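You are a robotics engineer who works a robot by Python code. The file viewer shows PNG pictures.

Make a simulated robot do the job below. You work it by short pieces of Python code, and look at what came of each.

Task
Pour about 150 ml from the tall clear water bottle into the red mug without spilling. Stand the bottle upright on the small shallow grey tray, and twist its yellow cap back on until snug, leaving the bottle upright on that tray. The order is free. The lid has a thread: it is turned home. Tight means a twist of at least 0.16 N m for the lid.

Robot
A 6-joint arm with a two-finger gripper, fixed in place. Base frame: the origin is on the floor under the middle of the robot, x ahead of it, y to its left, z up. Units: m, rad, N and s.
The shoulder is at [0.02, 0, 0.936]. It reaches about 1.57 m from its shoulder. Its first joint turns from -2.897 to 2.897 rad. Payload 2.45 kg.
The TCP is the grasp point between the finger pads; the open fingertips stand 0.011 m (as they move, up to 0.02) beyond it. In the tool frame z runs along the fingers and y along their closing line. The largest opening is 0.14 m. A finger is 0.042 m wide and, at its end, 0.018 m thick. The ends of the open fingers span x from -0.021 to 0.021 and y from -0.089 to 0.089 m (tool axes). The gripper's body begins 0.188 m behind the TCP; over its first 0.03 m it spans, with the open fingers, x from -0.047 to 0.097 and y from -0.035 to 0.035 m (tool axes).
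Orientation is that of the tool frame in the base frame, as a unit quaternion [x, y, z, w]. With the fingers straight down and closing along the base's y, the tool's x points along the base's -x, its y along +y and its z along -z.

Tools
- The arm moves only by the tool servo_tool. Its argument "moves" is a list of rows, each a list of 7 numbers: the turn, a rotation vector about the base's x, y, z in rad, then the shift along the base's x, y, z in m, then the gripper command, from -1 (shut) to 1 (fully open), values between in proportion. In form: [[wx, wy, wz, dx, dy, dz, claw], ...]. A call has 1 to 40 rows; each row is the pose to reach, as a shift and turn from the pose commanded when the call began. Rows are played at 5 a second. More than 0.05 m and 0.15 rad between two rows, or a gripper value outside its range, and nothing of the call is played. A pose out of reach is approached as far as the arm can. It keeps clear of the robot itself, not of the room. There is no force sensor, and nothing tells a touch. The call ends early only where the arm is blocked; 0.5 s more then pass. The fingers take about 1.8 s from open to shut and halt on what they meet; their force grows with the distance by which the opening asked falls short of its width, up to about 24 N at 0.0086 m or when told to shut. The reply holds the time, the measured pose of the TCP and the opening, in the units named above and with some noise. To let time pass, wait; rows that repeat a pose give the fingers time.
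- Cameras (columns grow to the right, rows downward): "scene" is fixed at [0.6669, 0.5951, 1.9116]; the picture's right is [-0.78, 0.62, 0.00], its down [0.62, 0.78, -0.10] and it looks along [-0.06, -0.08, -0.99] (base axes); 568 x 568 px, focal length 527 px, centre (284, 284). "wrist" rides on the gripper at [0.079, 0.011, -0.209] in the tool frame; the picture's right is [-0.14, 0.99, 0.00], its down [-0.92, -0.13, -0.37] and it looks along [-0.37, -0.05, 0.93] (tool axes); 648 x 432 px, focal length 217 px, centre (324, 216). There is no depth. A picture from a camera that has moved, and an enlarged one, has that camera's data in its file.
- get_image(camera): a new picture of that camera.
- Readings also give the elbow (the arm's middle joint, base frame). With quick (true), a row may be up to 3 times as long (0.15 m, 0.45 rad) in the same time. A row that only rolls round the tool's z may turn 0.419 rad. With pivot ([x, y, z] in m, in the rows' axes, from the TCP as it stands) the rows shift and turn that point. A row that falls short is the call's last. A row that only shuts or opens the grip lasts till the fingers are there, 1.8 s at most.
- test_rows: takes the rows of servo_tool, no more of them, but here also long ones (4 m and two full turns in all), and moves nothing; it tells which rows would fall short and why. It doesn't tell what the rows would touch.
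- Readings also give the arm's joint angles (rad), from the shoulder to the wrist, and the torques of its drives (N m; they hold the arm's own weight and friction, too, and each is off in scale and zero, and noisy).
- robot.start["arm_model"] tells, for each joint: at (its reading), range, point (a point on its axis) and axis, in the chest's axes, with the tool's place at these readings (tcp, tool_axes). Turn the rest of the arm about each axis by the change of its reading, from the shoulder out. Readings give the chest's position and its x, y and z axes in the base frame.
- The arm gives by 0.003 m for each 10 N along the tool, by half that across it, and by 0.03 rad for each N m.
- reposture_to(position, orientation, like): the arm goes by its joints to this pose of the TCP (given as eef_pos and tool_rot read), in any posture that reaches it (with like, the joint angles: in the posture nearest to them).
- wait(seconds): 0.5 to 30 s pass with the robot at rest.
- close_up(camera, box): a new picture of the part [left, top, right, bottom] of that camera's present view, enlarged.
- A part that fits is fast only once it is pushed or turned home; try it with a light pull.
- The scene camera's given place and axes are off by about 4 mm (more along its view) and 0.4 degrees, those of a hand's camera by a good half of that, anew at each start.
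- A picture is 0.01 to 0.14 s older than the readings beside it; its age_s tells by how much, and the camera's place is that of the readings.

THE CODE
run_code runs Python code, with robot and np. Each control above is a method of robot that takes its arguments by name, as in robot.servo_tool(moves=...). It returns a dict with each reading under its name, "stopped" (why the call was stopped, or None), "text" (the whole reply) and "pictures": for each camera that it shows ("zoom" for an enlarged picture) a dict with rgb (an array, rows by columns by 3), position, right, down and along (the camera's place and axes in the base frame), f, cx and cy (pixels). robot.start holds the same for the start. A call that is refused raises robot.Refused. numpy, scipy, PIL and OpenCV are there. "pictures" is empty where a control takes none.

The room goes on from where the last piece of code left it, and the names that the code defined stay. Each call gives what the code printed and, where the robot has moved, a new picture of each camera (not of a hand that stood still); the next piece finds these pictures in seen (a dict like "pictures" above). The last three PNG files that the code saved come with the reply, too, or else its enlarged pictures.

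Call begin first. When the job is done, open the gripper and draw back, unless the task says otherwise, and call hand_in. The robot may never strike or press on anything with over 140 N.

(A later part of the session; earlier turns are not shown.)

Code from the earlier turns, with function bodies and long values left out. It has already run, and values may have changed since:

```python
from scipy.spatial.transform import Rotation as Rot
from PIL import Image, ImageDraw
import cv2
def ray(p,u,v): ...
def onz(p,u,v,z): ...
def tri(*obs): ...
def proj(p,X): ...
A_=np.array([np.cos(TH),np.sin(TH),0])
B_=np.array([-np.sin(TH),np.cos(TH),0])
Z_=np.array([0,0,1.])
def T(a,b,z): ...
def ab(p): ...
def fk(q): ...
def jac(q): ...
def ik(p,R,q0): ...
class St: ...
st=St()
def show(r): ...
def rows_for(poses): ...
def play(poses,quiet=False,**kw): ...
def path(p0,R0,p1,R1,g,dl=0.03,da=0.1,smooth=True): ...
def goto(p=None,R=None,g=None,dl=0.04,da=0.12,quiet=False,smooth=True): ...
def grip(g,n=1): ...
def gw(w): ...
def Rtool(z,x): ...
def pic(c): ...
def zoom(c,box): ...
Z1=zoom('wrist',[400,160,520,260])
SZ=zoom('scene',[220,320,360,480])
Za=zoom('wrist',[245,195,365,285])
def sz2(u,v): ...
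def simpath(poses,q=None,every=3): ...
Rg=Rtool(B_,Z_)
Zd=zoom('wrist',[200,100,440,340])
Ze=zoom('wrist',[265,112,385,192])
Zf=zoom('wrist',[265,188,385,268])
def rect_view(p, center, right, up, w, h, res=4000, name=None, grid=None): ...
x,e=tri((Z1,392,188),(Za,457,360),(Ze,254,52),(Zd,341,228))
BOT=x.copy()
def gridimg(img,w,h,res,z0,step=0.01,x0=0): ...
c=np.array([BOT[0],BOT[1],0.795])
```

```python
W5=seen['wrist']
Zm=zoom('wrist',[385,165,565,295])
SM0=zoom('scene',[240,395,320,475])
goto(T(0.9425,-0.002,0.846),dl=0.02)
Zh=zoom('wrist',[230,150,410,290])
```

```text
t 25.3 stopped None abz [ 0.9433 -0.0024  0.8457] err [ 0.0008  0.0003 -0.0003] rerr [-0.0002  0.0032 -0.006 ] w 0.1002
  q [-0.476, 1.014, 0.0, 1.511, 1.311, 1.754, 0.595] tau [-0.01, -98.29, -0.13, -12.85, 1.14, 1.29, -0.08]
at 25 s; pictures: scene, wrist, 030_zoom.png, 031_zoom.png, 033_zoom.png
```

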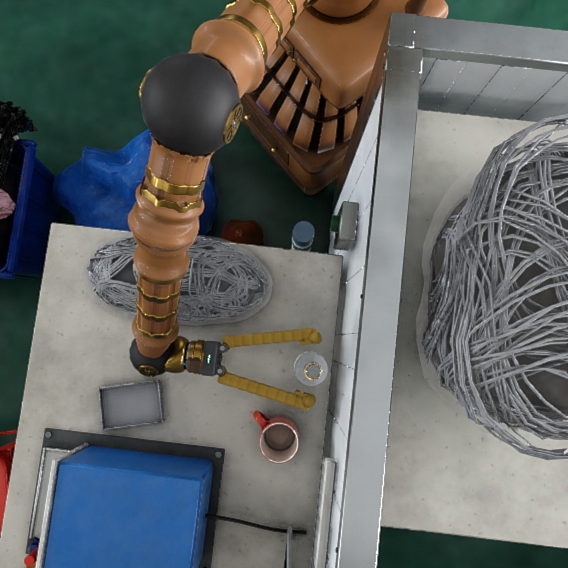

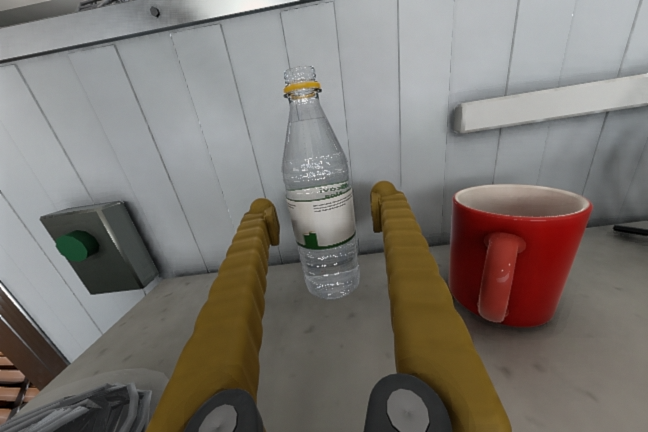

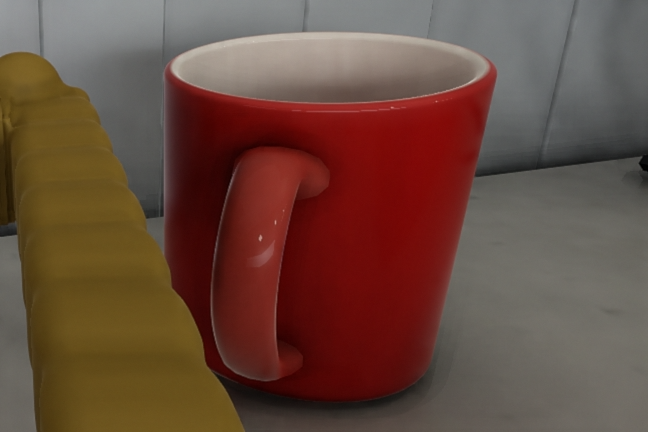

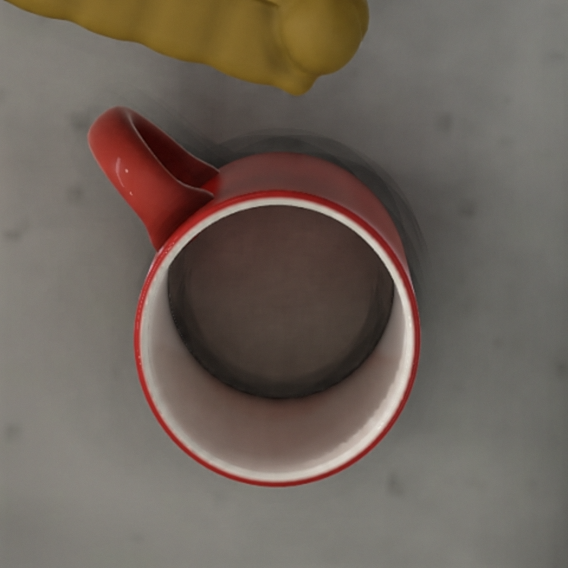

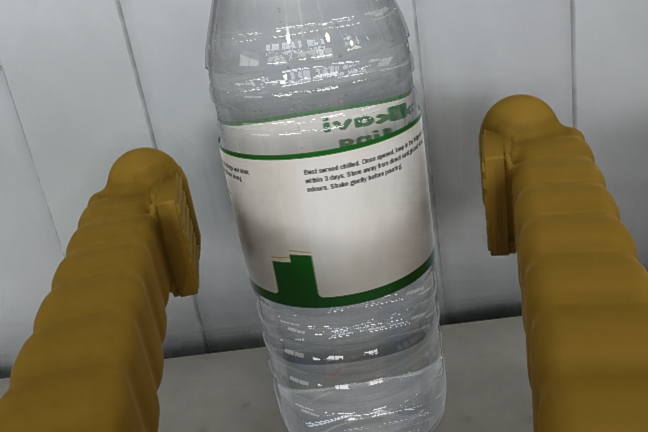

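```python
W6=seen['wrist']
Zi=zoom('wrist',[240,55,390,205])
Sg=zoom('scene',[260,320,360,420])
print(proj(Sg,st.r['eef_pos']))
```

```text
[288.3413 266.1257]
at 25 s; pictures: 035_zoom.png, 036_zoom.png
```

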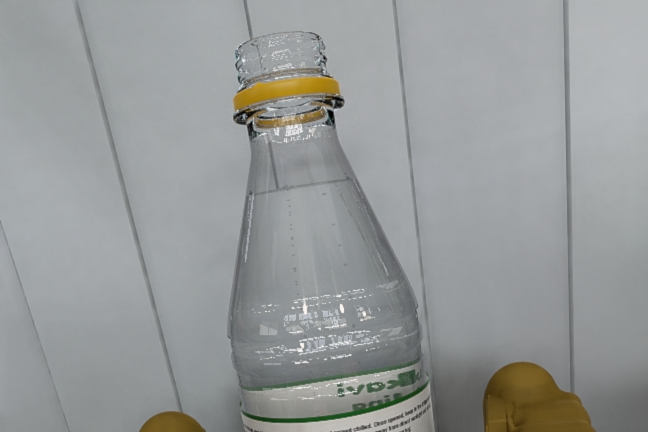

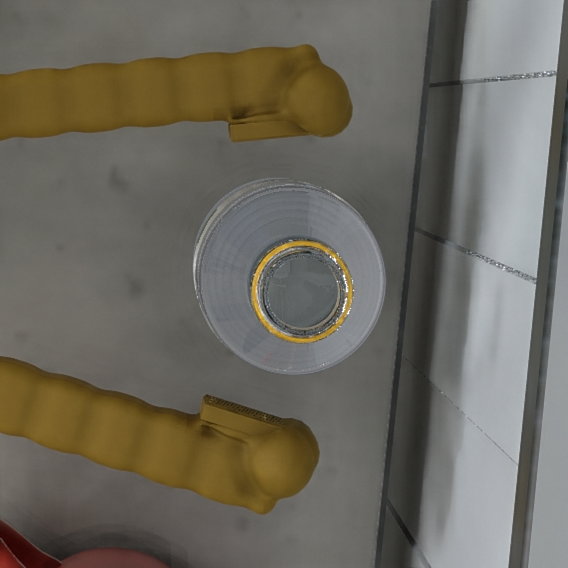

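```python
goto(T(0.9425,0.002,0.846),dl=0.02)
def taus(n=6):
    L=[]
    for i in range(n):
        r=robot.servo_tool(moves=[[0,0,0,0,0,0,st.g]]);L.append(r['joint torques'])
    st.r=r
    return np.mean(L,0),np.std(L,0)
print(taus())
play([(st.p,st.R,gw(w)) for w in [0.09,0.08,0.074,0.07,0.066,0.062,0.058,0.054]])
grip(-1,2)
Sg=zoom('scene',[260,320,360,420])
```

```text
t 25.8 stopped None abz [0.9412 0.0021 0.8447] err [-0.001  -0.0008 -0.0013] rerr [ 0.0003  0.0045 -0.0028] w 0.1002
  q [-0.482, 1.012, 0.0, 1.515, 1.314, 1.751, 0.593] tau [1.13, -100.41, -0.23, -13.23, 1.0, 1.23, -0.12]
(array([  0.4333, -99.8733,  -0.0533, -13.2167,   1.0417,   1.3883,
        -0.075 ]), array([0.2319, 0.1727, 0.356 , 0.1994, 0.0362, 0.0667, 0.045 ]))
t 30.6 stopped None abz [0.9409 0.0017 0.8448] err [-0.0009 -0.0013 -0.0012] rerr [ 0.0034  0.0047 -0.006 ] w 0.0633
  q [-0.482, 1.012, 0.0, 1.515, 1.314, 1.751, 0.592] tau [0.59, -98.59, -0.24, -12.43, 0.9, 0.07, -0.05]
t 31.2 stopped None abz [0.9409 0.0017 0.8448] err [-0.0009 -0.0013 -0.0012] rerr [ 0.0018  0.0008 -0.0028] w 0.0633
  q [-0.482, 1.012, 0.0, 1.515, 1.314, 1.751, 0.592] tau [0.35, -97.69, -0.43, -13.79, 0.84, 0.64, 0.02]
at 31 s; pictures: scene, wrist, 046_zoom.png
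```

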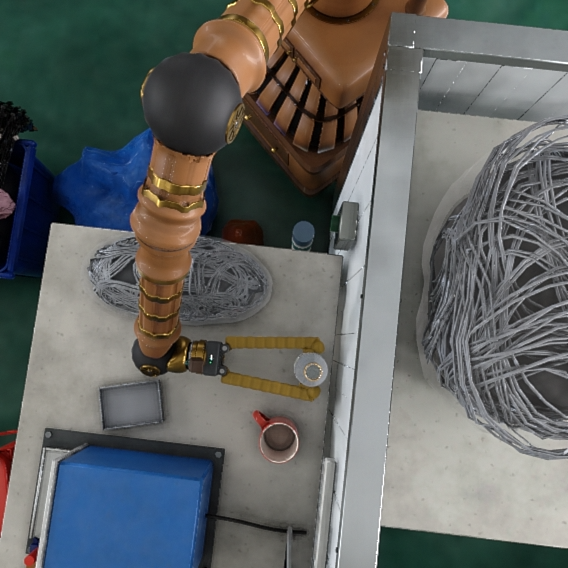

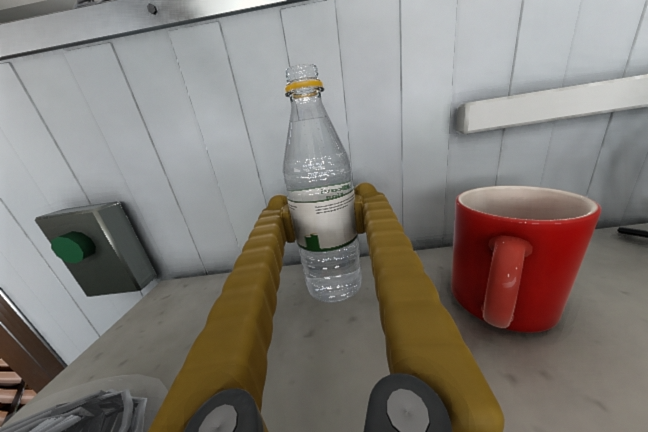

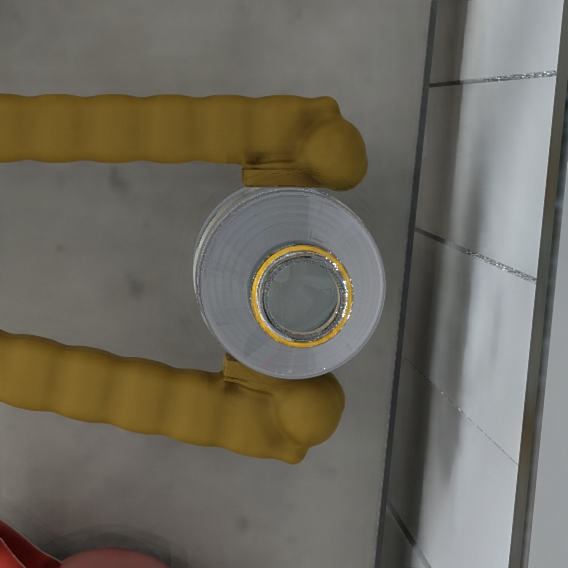

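```python
GRASP_Z=st.r['eef_pos'][2]
goto(T(0.9425,0.0,0.866),dl=0.008)
goto(T(0.9425,-0.045,0.90),dl=0.015)
robot.wait(seconds=1.5)
tF=taus(10);qF=st.r['joint angles'];print(tF)
Zj=zoom('wrist',[240,55,390,205])
Zk=zoom('wrist',[240,170,400,320])
```

```text
t 32.4 stopped None abz [ 0.9422 -0.0001  0.8652] err [-0.0002 -0.0002 -0.0008] rerr [ 0.0003  0.0045 -0.0028] w 0.0633
  q [-0.48, 0.991, 0.0, 1.517, 1.316, 1.758, 0.613] tau [-0.14, -103.97, -0.41, -14.7, 2.16, 2.95, -0.07]
t 33.8 stopped None abz [ 0.943  -0.0441  0.8988] err [-0.0004  0.001  -0.0012] rerr [-0.0008  0.0018 -0.0028] w 0.0633
  q [-0.436, 0.97, 0.0, 1.48, 1.292, 1.798, 0.661] tau [0.01, -103.86, -0.13, -15.23, 2.35, 2.86, -0.14]
(array([   0.459, -104.96 ,   -0.319,  -15.371,    2.181,    2.763,
         -0.067]), array([0.3631, 0.3734, 0.3262, 0.1884, 0.0632, 0.0506, 0.0467]))
at 38 s; pictures: scene, wrist, 061_zoom.png, 062_zoom.png
```

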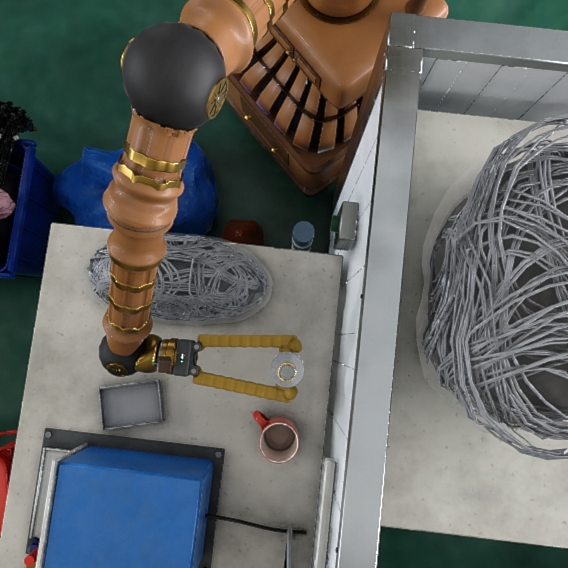

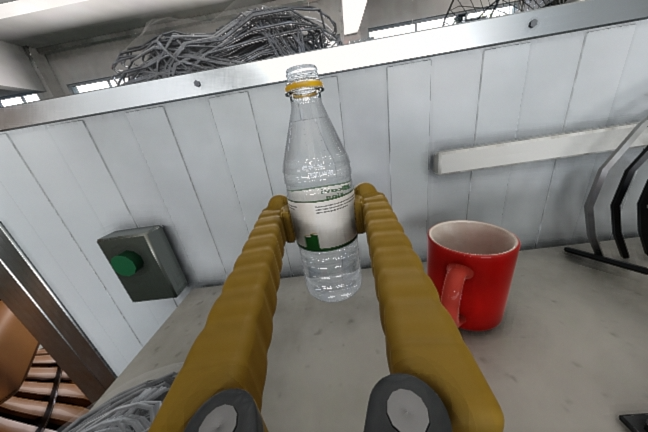

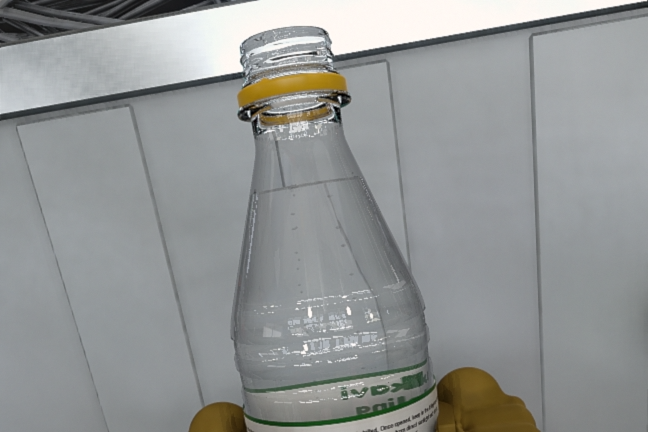

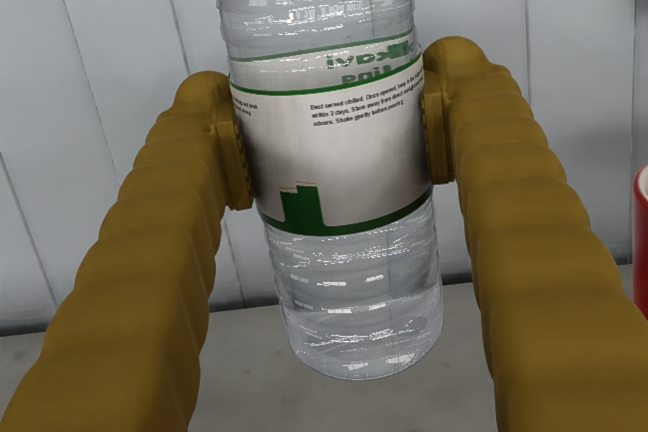

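```python
from scipy.optimize import least_squares
Zm2=zoom('wrist',[400,205,550,340])
SM1=zoom('scene',[240,345,360,465])
# rim points (outer edge)
obs=[(SM0,[(135,338),(421,338),(277,487),(277,190),(176,442),(379,442)]),(Zm,[(166,72),(497,70),(330,32),(330,108)])]
def circ(c,r,n=360):
    t=np.linspace(0,2*np.pi,n);return c+r*np.stack([np.cos(t),np.sin(t),0*t],1)
def res(x):
    out=[]
    for p,pts in obs:
        uv=proj(p,circ(x[:3],x[3],2000));d=np.linalg.norm(x[:3]-p['position'])/p['f']
        for q in pts: out.append(np.min(np.linalg.norm(uv-q,axis=1))*d)
    return np.array(out)*1000
s=least_squares(res,np.r_[T(1.094,-0.049,0.853),0.041],diff_step=1e-4);print(ab(s.x[:3]),s.x[3],s.fun)
# bottle model: s = distance below mouth
prof=np.array([(0,.0107),(.022,.0107),(.027,.013),(.038,.0162),(.053,.0223),(.063,.0263),(.073,.030),(.08,.0312),(.104,.0318),(.153,.0318),(.16,.031),(.205,.0305),(.213,.026)])
ss=np.arange(0.00025,0.213,0.0005);rr=np.interp(ss,*prof.T)
def volbelow(th,head=0.0):
    # height rel. to low lip: -s cos th - (x-r0) sin th <= head ; x toward the low side
    x0=prof[0,1]+(-ss*np.cos(th)-head)/np.sin(th)
    u=np.clip(x0/rr,-1,1);return np.sum(rr**2*(np.arccos(u)-u*np.sqrt(1-u*u)))*0.0005*1e6
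def volup(s): return np.sum((np.pi*rr**2)[ss>s])*0.0005*1e6
V0=volup(0.038);print(V0,[(s,round(V0-volup(s))) for s in (.09,.095,.1,.105,.11)])
for d in range(45,92,2): print(d,round(V0-volbelow(np.radians(d))),round(V0-volbelow(np.radians(d),0.003)))
```

```text
[ 1.0942 -0.0494  0.8538] 0.03995669359613046 [0.0322 1.0698 1.0117 1.0581 0.6624 0.2422 1.448  0.6906 0.5471 0.137 ]
487.6720260663103 [(0.09, 113), (0.095, 128), (0.1, 144), (0.105, 160), (0.11, 176)]
45 -14 -15
47 -13 -15
49 -13 -15
51 -13 -14
53 -12 -14
55 -12 -14
57 -11 -13
59 -10 -13
61 -8 -12
63 -4 -10
65 0 -7
67 6 -3
69 14 3
71 24 11
73 37 22
75 54 36
77 77 55
79 107 81
81 146 116
83 190 158
85 236 203
87 283 250
89 329 297
91 373 343
at 38 s; pictures: 064_zoom.png, 065_zoom.png
```

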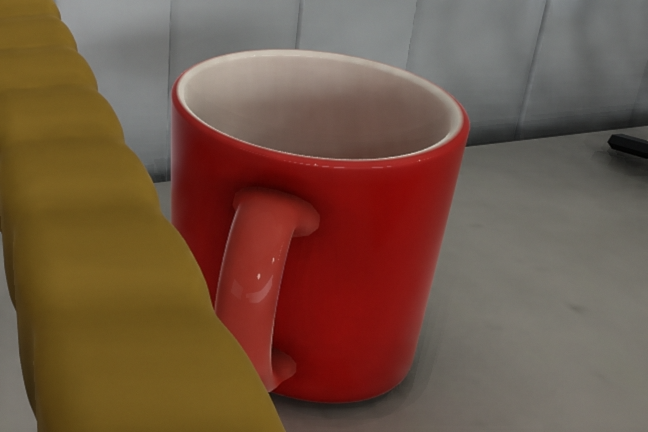

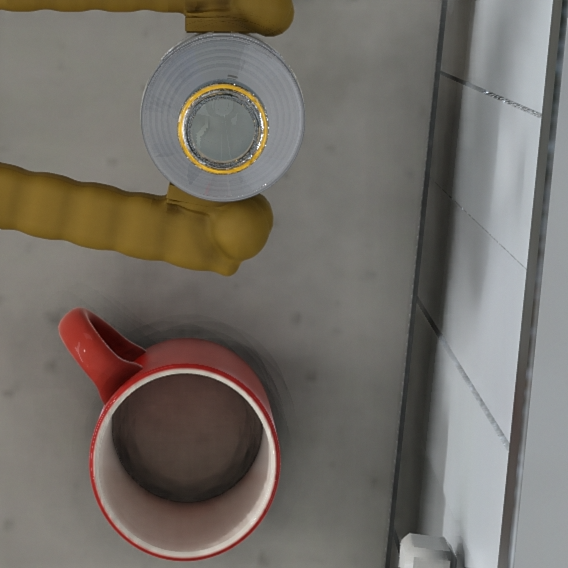

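```python
MUG=s.x[:3].copy();mug=ab(MUG)
print('mouth scene',ab(onz(SM1,222,130,0.8988+0.1277)),'tcp',ab(st.r['eef_pos']),'mug scene',ab(onz(SM1,186,461,0.854)))
LIP=np.array([0.1277,0.0107,-0.005])
outer=np.array([(0,.0135),(.011,.014),(.012,.016),(.018,.017),(.019,.0135),(.027,.0135),(.038,.0167),(.053,.0228),(.063,.0268),(.073,.0305),(.08,.032),(.104,.0327),(.153,.0327),(.205,.0315),(.214,.029)])
so=np.linspace(0,.214,200);ro=np.interp(so,*outer.T)
def lipH(d,off):
    th=np.radians(d)
    h=-so*np.sin(th)+(ro-.0107)*np.cos(th);v=-so*np.cos(th)-(ro-.0107)*np.sin(th)
    m=h+off>-0.046
    H=max(0.022,(-v[m]).max()+0.009) if m.any() else 0.022
    H=max(H,0.777-mug[2]-v.min())
    sf,rf=np.meshgrid(np.linspace(.105,.15,10),np.linspace(.032,.065,10))
    h=-sf*np.sin(th)+(rf-.0107)*np.cos(th);v=-sf*np.cos(th)-(rf-.0107)*np.sin(th)
    m=h+off>-0.066
    if m.any():H=max(H,(-v[m]).max()+0.008)
    return H
def offf(d): return np.interp(d,[0,30,45,55,90],[-0.14,-0.06,-0.025,-0.014,-0.012])
for d in range(0,91,5):print(d,round(offf(d),3),round(lipH(d,offf(d)),3))
```

```text
mouth scene [ 0.9477 -0.051   1.0265] tcp [ 0.943  -0.0436  0.8985] mug scene [ 1.0947 -0.0496  0.854 ]
0 -0.14 0.137
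5 -0.127 0.138
10 -0.113 0.137
15 -0.1 0.135
20 -0.087 0.131
25 -0.073 0.125
30 -0.06 0.126
35 -0.048 0.125
40 -0.037 0.127
45 -0.025 0.124
50 -0.02 0.117
55 -0.014 0.061
60 -0.014 0.046
65 -0.013 0.031
70 -0.013 0.027
75 -0.013 0.023
80 -0.013 0.022
85 -0.012 0.022
90 -0.012 0.022
at 38 s; pictures: none, as the robot has not moved
```

```python
LIP=np.array([0.1277,0.0107,-0.006])
tab=np.array([(0,-.141,.172),(10,-.114,.16),(20,-.089,.146),(30,-.065,.131),(35,-.053,.122),(40,-.043,.112),(45,-.033,.098),(50,-.024,.08),(55,-.016,.062),(60,-.014,.047),(65,-.013,.034),(70,-.013,.028),(75,-.013,.025),(80,-.013,.023),(95,-.013,.022)])
def pourpose(d):
    R=Rot.from_rotvec(B_*np.radians(d)).as_matrix()@Rg
    lip=MUG+A_*np.interp(d,tab[:,0],tab[:,1])+Z_*np.interp(d,tab[:,0],tab[:,2])
    return lip-R@LIP,R,-1.0
st.d=0
def tilt(d1,rate,smooth=True,quiet=False):
    n=max(1,int(np.ceil(abs(d1-st.d)/rate*5)));s=np.arange(1,n+1)/n
    if smooth:s=s*s*(3-2*s)
    r=play([pourpose(st.d+(d1-st.d)*k) for k in s],quiet);st.d=d1;return r
print(ab(pourpose(0)[0]),ab(pourpose(55)[0]),ab(pourpose(82)[0]))
goto(*pourpose(0),dl=0.01)
tilt(40,7)
Zt=zoom('wrist',[200,20,500,260])
tilt(55,4)
Zt=zoom('wrist',[200,20,500,260])
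Sp=zoom('scene',[220,350,340,470])
```

```text
[ 0.9425 -0.0434  0.8981] [ 0.9675 -0.0434  0.8513] [ 0.9533 -0.0434  0.8695]
t 38.8 stopped None abz [ 0.9446 -0.0432  0.8986] err [0.0012 0.0017 0.0005] rerr [ 0.0016  0.0039 -0.0015] w 0.0633
  q [-0.438, 0.972, 0.0, 1.482, 1.293, 1.798, 0.66] tau [0.25, -105.6, -0.42, -15.2, 2.19, 2.77, -0.09]
t 44.9 stopped None abz [ 0.962  -0.0424  0.8754] err [-0.      0.0015  0.0005] rerr [-0.0011 -0.0002 -0.0048] w 0.0633
  q [-0.445, 1.012, 0.0, 1.431, 1.297, 1.792, 1.367] tau [0.07, -107.13, -0.65, -15.89, 2.23, 2.62, -0.24]
t 48.8 stopped None abz [ 0.9676 -0.0443  0.8501] err [ 0.0007 -0.0005 -0.0012] rerr [ 0.0056 -0.0026  0.0002] w 0.0633
  q [-0.447, 1.047, 0.0, 1.408, 1.295, 1.792, 1.611] tau [0.16, -107.86, -0.42, -14.86, 2.05, 2.64, -0.05]
at 49 s; pictures: scene, wrist, 068_zoom.png, 070_zoom.png, 071_zoom.png
```

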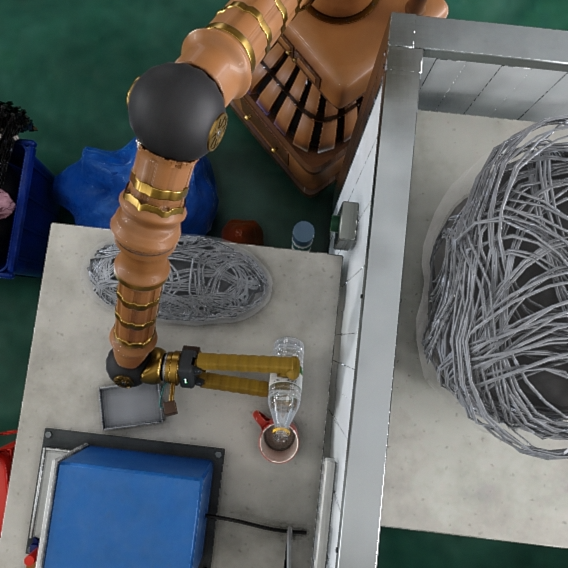

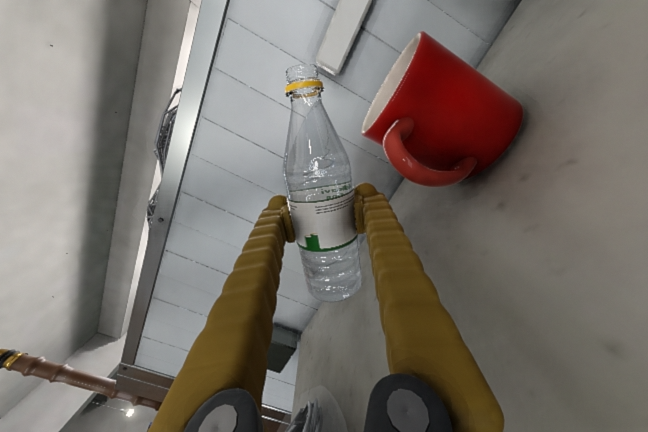

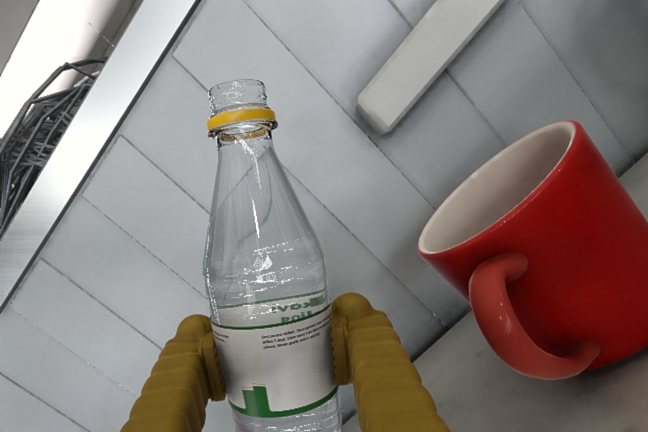

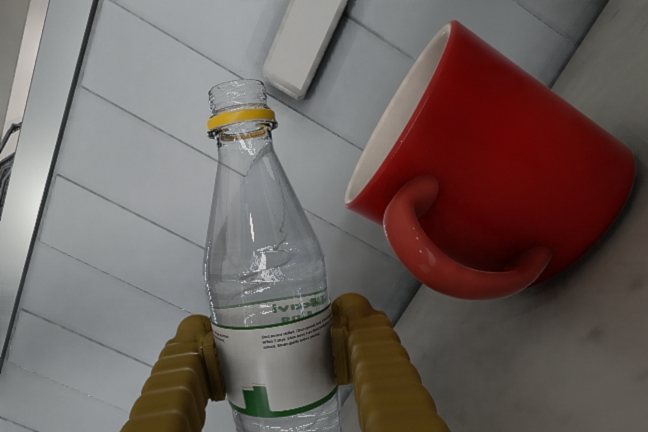

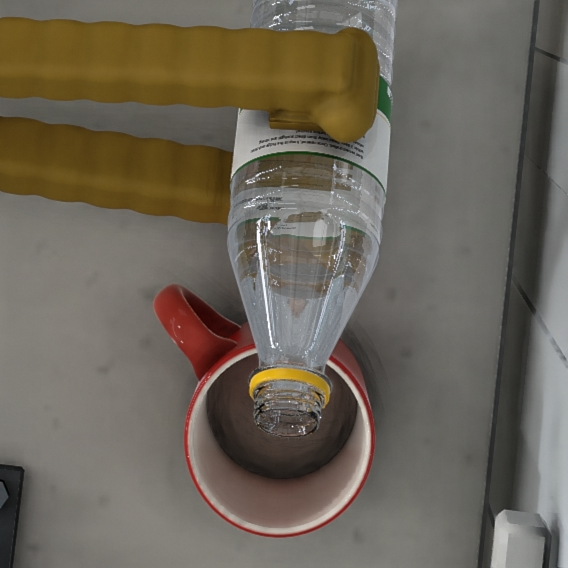

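```python
tab=np.array([(0,-.141,.172),(10,-.114,.16),(20,-.089,.146),(30,-.065,.131),(35,-.053,.122),(40,-.043,.112),(45,-.033,.098),(50,-.024,.08),(55,-.016,.062),(60,-.011,.048),(65,-.009,.036),(70,-.009,.030),(75,-.009,.026),(80,-.009,.023),(95,-.009,.022)])
log=[]
def snap(tag):
    z=zoom('wrist',[250,20,460,160]);log.append((tag,z));return z
tilt(64,5);snap('64')
tilt(71,5);snap('71')
tilt(77,4);snap('77a')
robot.wait(seconds=1.0);snap('77b')
robot.wait(seconds=1.5);snap('77c')
tilt(62,10);snap('62')
def sheet(L,name,cols=2,scale=1.0):
    h,w=L[0][1]['rgb'].shape[:2];rows=(len(L)+cols-1)//cols
    im=Image.new('RGB',(w*cols,h*rows))
    for i,(t,z) in enumerate(L):
        j=Image.fromarray(z['rgb']);ImageDraw.Draw(j).text((5,5),t,fill=(255,255,0));im.paste(j,((i%cols)*w,(i//cols)*h))
    im.resize((int(im.width*scale),int(im.height*scale)),Image.LANCZOS).save(name)
sheet(log,'a.png')
SM2=zoom('scene',[240,395,320,475]);Image.fromarray(SM2['rgb']).save('b.png')
```

```text
t 51.5 stopped None abz [ 0.9658 -0.0437  0.8447] err [ 0.0005  0.0001 -0.0011] rerr [-0.0003  0.0017  0.0013] w 0.0633
  q [-0.447, 1.051, 0.0, 1.412, 1.293, 1.791, 1.766] tau [0.44, -108.36, -0.39, -15.53, 2.25, 2.8, -0.24]
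t 53.2 stopped None abz [ 0.9626 -0.0425  0.8501] err [ 0.0004  0.0018 -0.0014] rerr [ 0.0015  0.0024 -0.0021] w 0.0633
  q [-0.445, 1.04, 0.0, 1.426, 1.293, 1.791, 1.885] tau [0.87, -107.47, 0.25, -14.86, 2.11, 2.78, -0.12]
t 55.1 stopped None abz [ 0.9594 -0.044   0.8598] err [ 0.0011  0.0003 -0.0005] rerr [ 0.002  -0.0014 -0.0009] w 0.0633
  q [-0.443, 1.025, 0.0, 1.436, 1.292, 1.787, 1.99] tau [1.18, -106.15, -0.76, -15.2, 2.04, 2.73, 0.01]
t 60.1 stopped None abz [ 0.9667 -0.0448  0.8456] err [ 0.0013 -0.0006 -0.0009] rerr [ 0.0002 -0.0053 -0.0037] w 0.0633
  q [-0.445, 1.047, 0.0, 1.414, 1.293, 1.784, 1.728] tau [0.87, -107.86, -0.01, -15.03, 2.15, 2.62, -0.02]
at 61 s; pictures: scene, wrist, a.png, b.png
```

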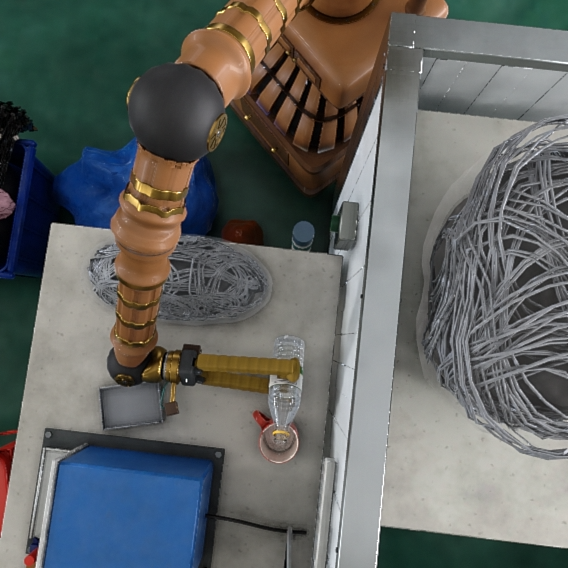

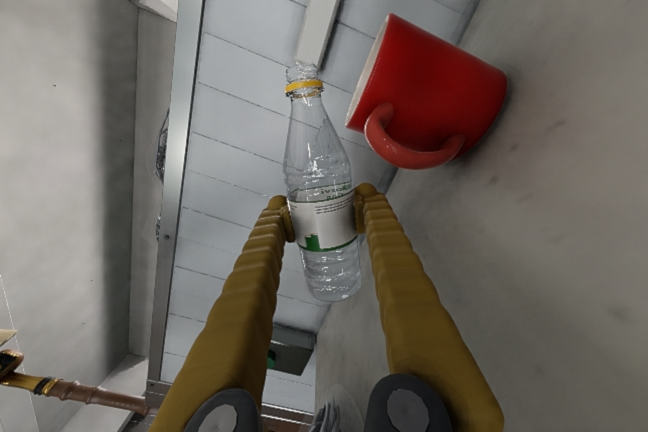

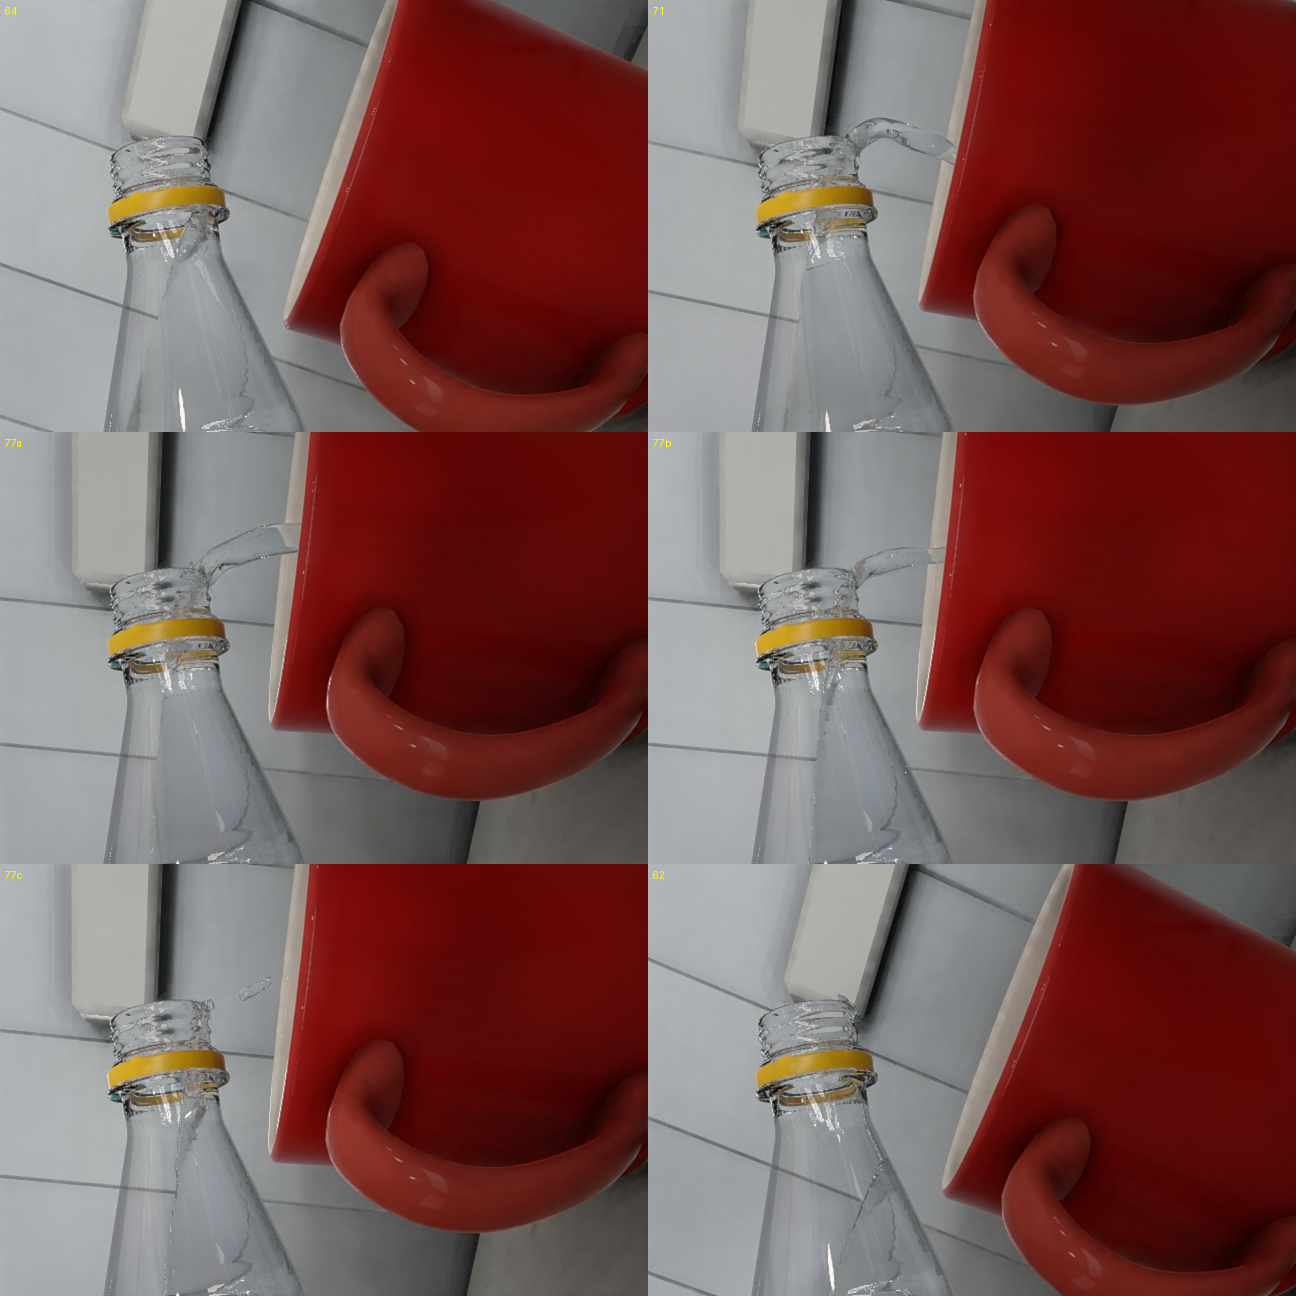

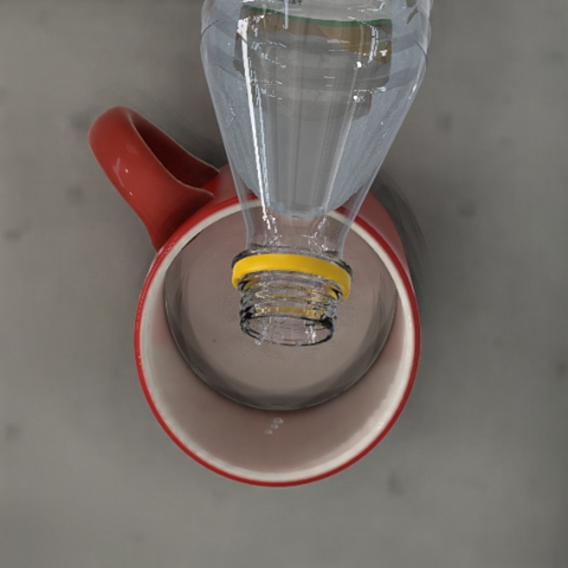

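```python
tilt(0,9)
robot.wait(seconds=3)
t1=taus(10);print(t1[0],t1[0]-tF[0])
Zl=zoom('wrist',[250,100,400,200])
def bottleview(z,r,name):
    R=Rot.from_quat(r['tool_rot']).as_matrix();p=np.array(r['eef_pos'])
    c=p+R@np.array([0.06,0,-0.006])
    gridimg(rect_view(z,c,R[:,1],R[:,0],0.09,0.11,9000),0.09,0.11,9000,0.06,step=0.005).save(name)
bottleview(Zl,st.r,'a.png')
R_=Rot.from_quat(st.r['tool_rot']).as_matrix()
print(R_.T@(Zl['position']-st.r['eef_pos']))
Zj2=dict(Zj);
for k in ('position','right','down','along'):Zj2[k]=Zl[k]
bottleview(Zj2,st.r,'b.png')
SM3=zoom('scene',[240,395,320,475]);Image.fromarray(SM3['rgb']).save('c.png')
```

```text
t 67.8 stopped None abz [ 0.9421 -0.0419  0.8979] err [-0.0014  0.0008 -0.0002] rerr [ 0.      0.0076 -0.0041] w 0.0633
  q [-0.438, 0.972, 0.0, 1.482, 1.293, 1.798, 0.66] tau [1.37, -103.9, -0.14, -14.95, 1.86, 2.57, -0.04]
[   0.452 -104.341   -0.209  -15.244    2.059    2.59    -0.087] [-0.007  0.619  0.11   0.127 -0.122 -0.173 -0.02 ]
[ 0.0803  0.0131 -0.2112]
at 74 s; pictures: scene, wrist, a.png, b.png, c.png
```

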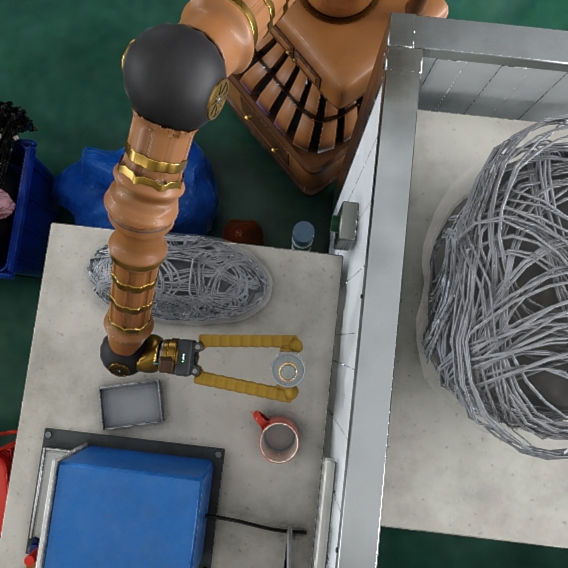

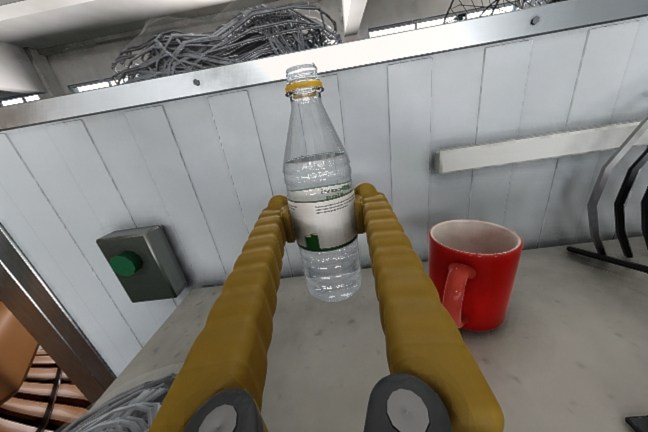

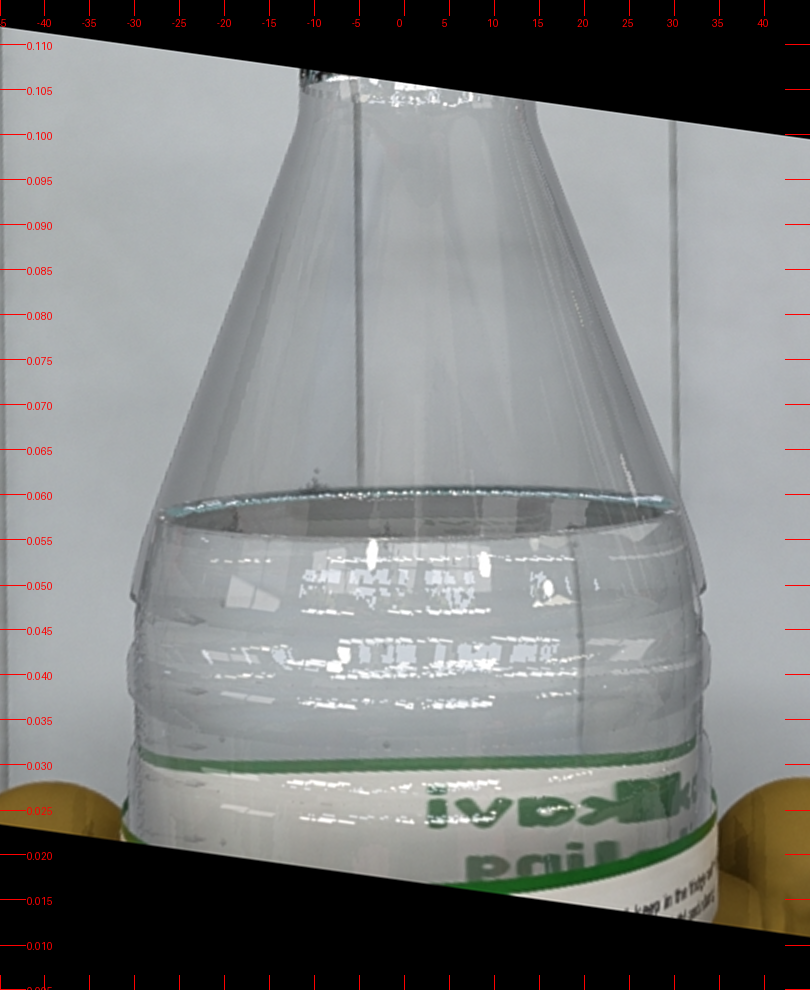

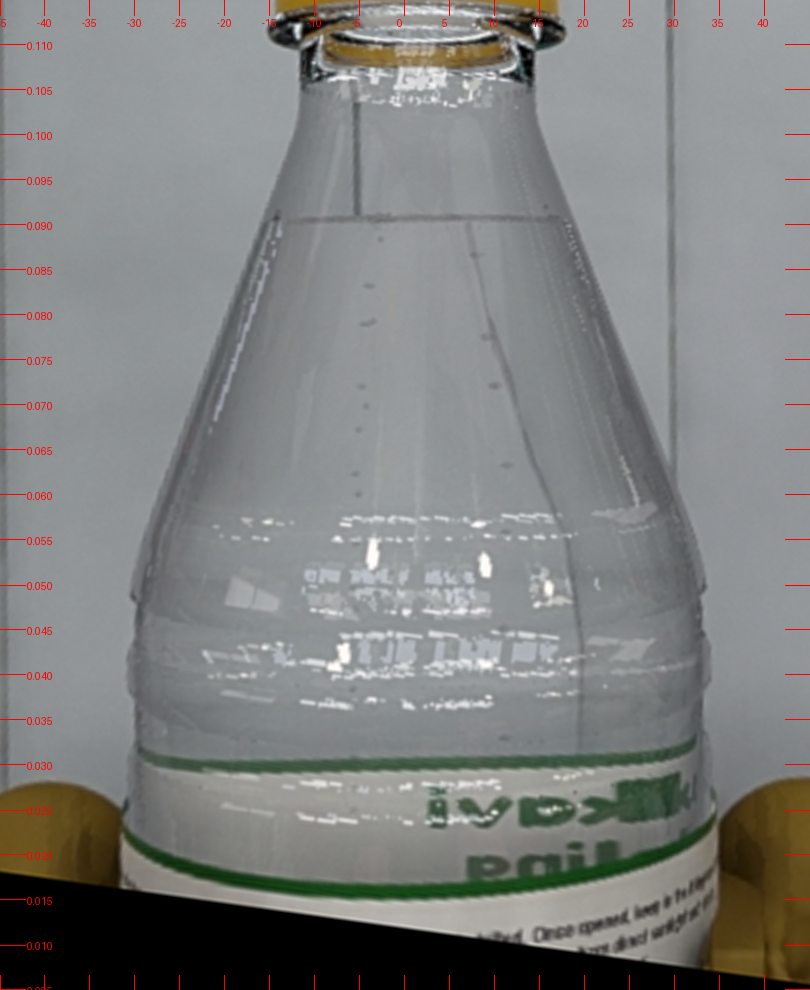

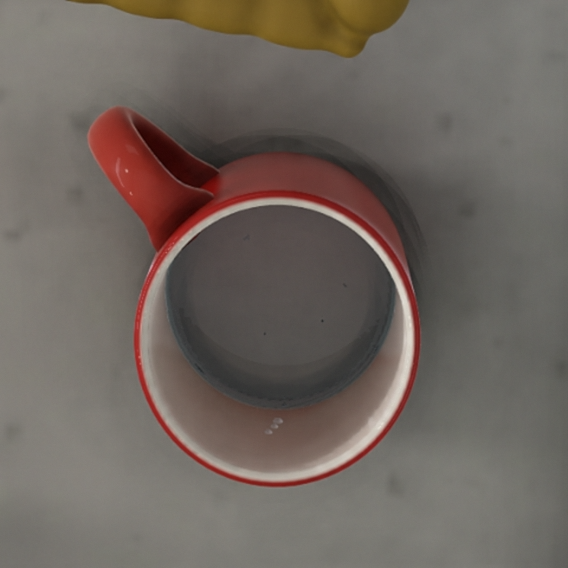

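```python
log=[]
tilt(60,8,quiet=True)
tilt(74,6);snap('74')
tilt(82.3,2.5);snap('82a')
robot.wait(seconds=1.5);snap('82b')
robot.wait(seconds=1.5);snap('82c')
robot.wait(seconds=1.0);snap('82d')
print(robot.servo_tool(moves=[[0,0,0,0,0,0,-1]])['joint angles'])
tilt(65,10);snap('65')
robot.wait(seconds=1.0)
tilt(0,9)
robot.wait(seconds=3)
t2=taus(10);print(t2[0],t2[0]-tF[0])
sheet(log,'a.png')
Zl2=zoom('wrist',[250,125,400,225]);bottleview(Zl2,st.r,'b.png')
SM4=zoom('scene',[240,395,320,475]);Image.fromarray(SM4['rgb']).save('c.png')
```

```text
t 84.2 stopped None abz [ 0.9607 -0.0428  0.855 ] err [ 0.0004  0.0013 -0.0007] rerr [ 0.0015 -0.0031 -0.006 ] w 0.0633
  q [-0.445, 1.031, 0.0, 1.433, 1.293, 1.787, 1.936] tau [0.77, -106.7, -0.53, -15.09, 2.02, 2.49, -0.05]
t 87.8 stopped None abz [ 0.9576 -0.0433  0.8704] err [0.0002 0.0003 0.0003] rerr [ 0.0028 -0.0056 -0.003 ] w 0.0633
  q [-0.443, 1.012, 0.0, 1.442, 1.293, 1.789, 2.087] tau [0.79, -105.95, -0.19, -15.51, 1.94, 2.52, -0.06]
[-0.443, 1.012, 0.0, 1.442, 1.293, 1.789, 2.086]
t 94.8 stopped None abz [ 0.9644 -0.0454  0.845 ] err [ 0.001  -0.0018 -0.0005] rerr [0.004  0.0017 0.0009] w 0.0633
  q [-0.445, 1.051, 0.0, 1.412, 1.293, 1.794, 1.782] tau [0.66, -106.49, -0.36, -15.14, 2.05, 2.37, 0.01]
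t 103.5 stopped None abz [ 0.9447 -0.0424  0.8967] err [ 0.0008  0.0023 -0.0014] rerr [ 0.0042  0.0029 -0.0041] w 0.0633
  q [-0.438, 0.974, 0.0, 1.48, 1.293, 1.799, 0.654] tau [0.18, -102.85, -0.19, -15.27, 1.86, 2.54, -0.03]
[   0.568 -103.497   -0.398  -15.049    1.898    2.376   -0.085] [ 0.109  1.463 -0.079  0.322 -0.283 -0.387 -0.018]
at 110 s; pictures: scene, wrist, a.png, b.png, c.png
```

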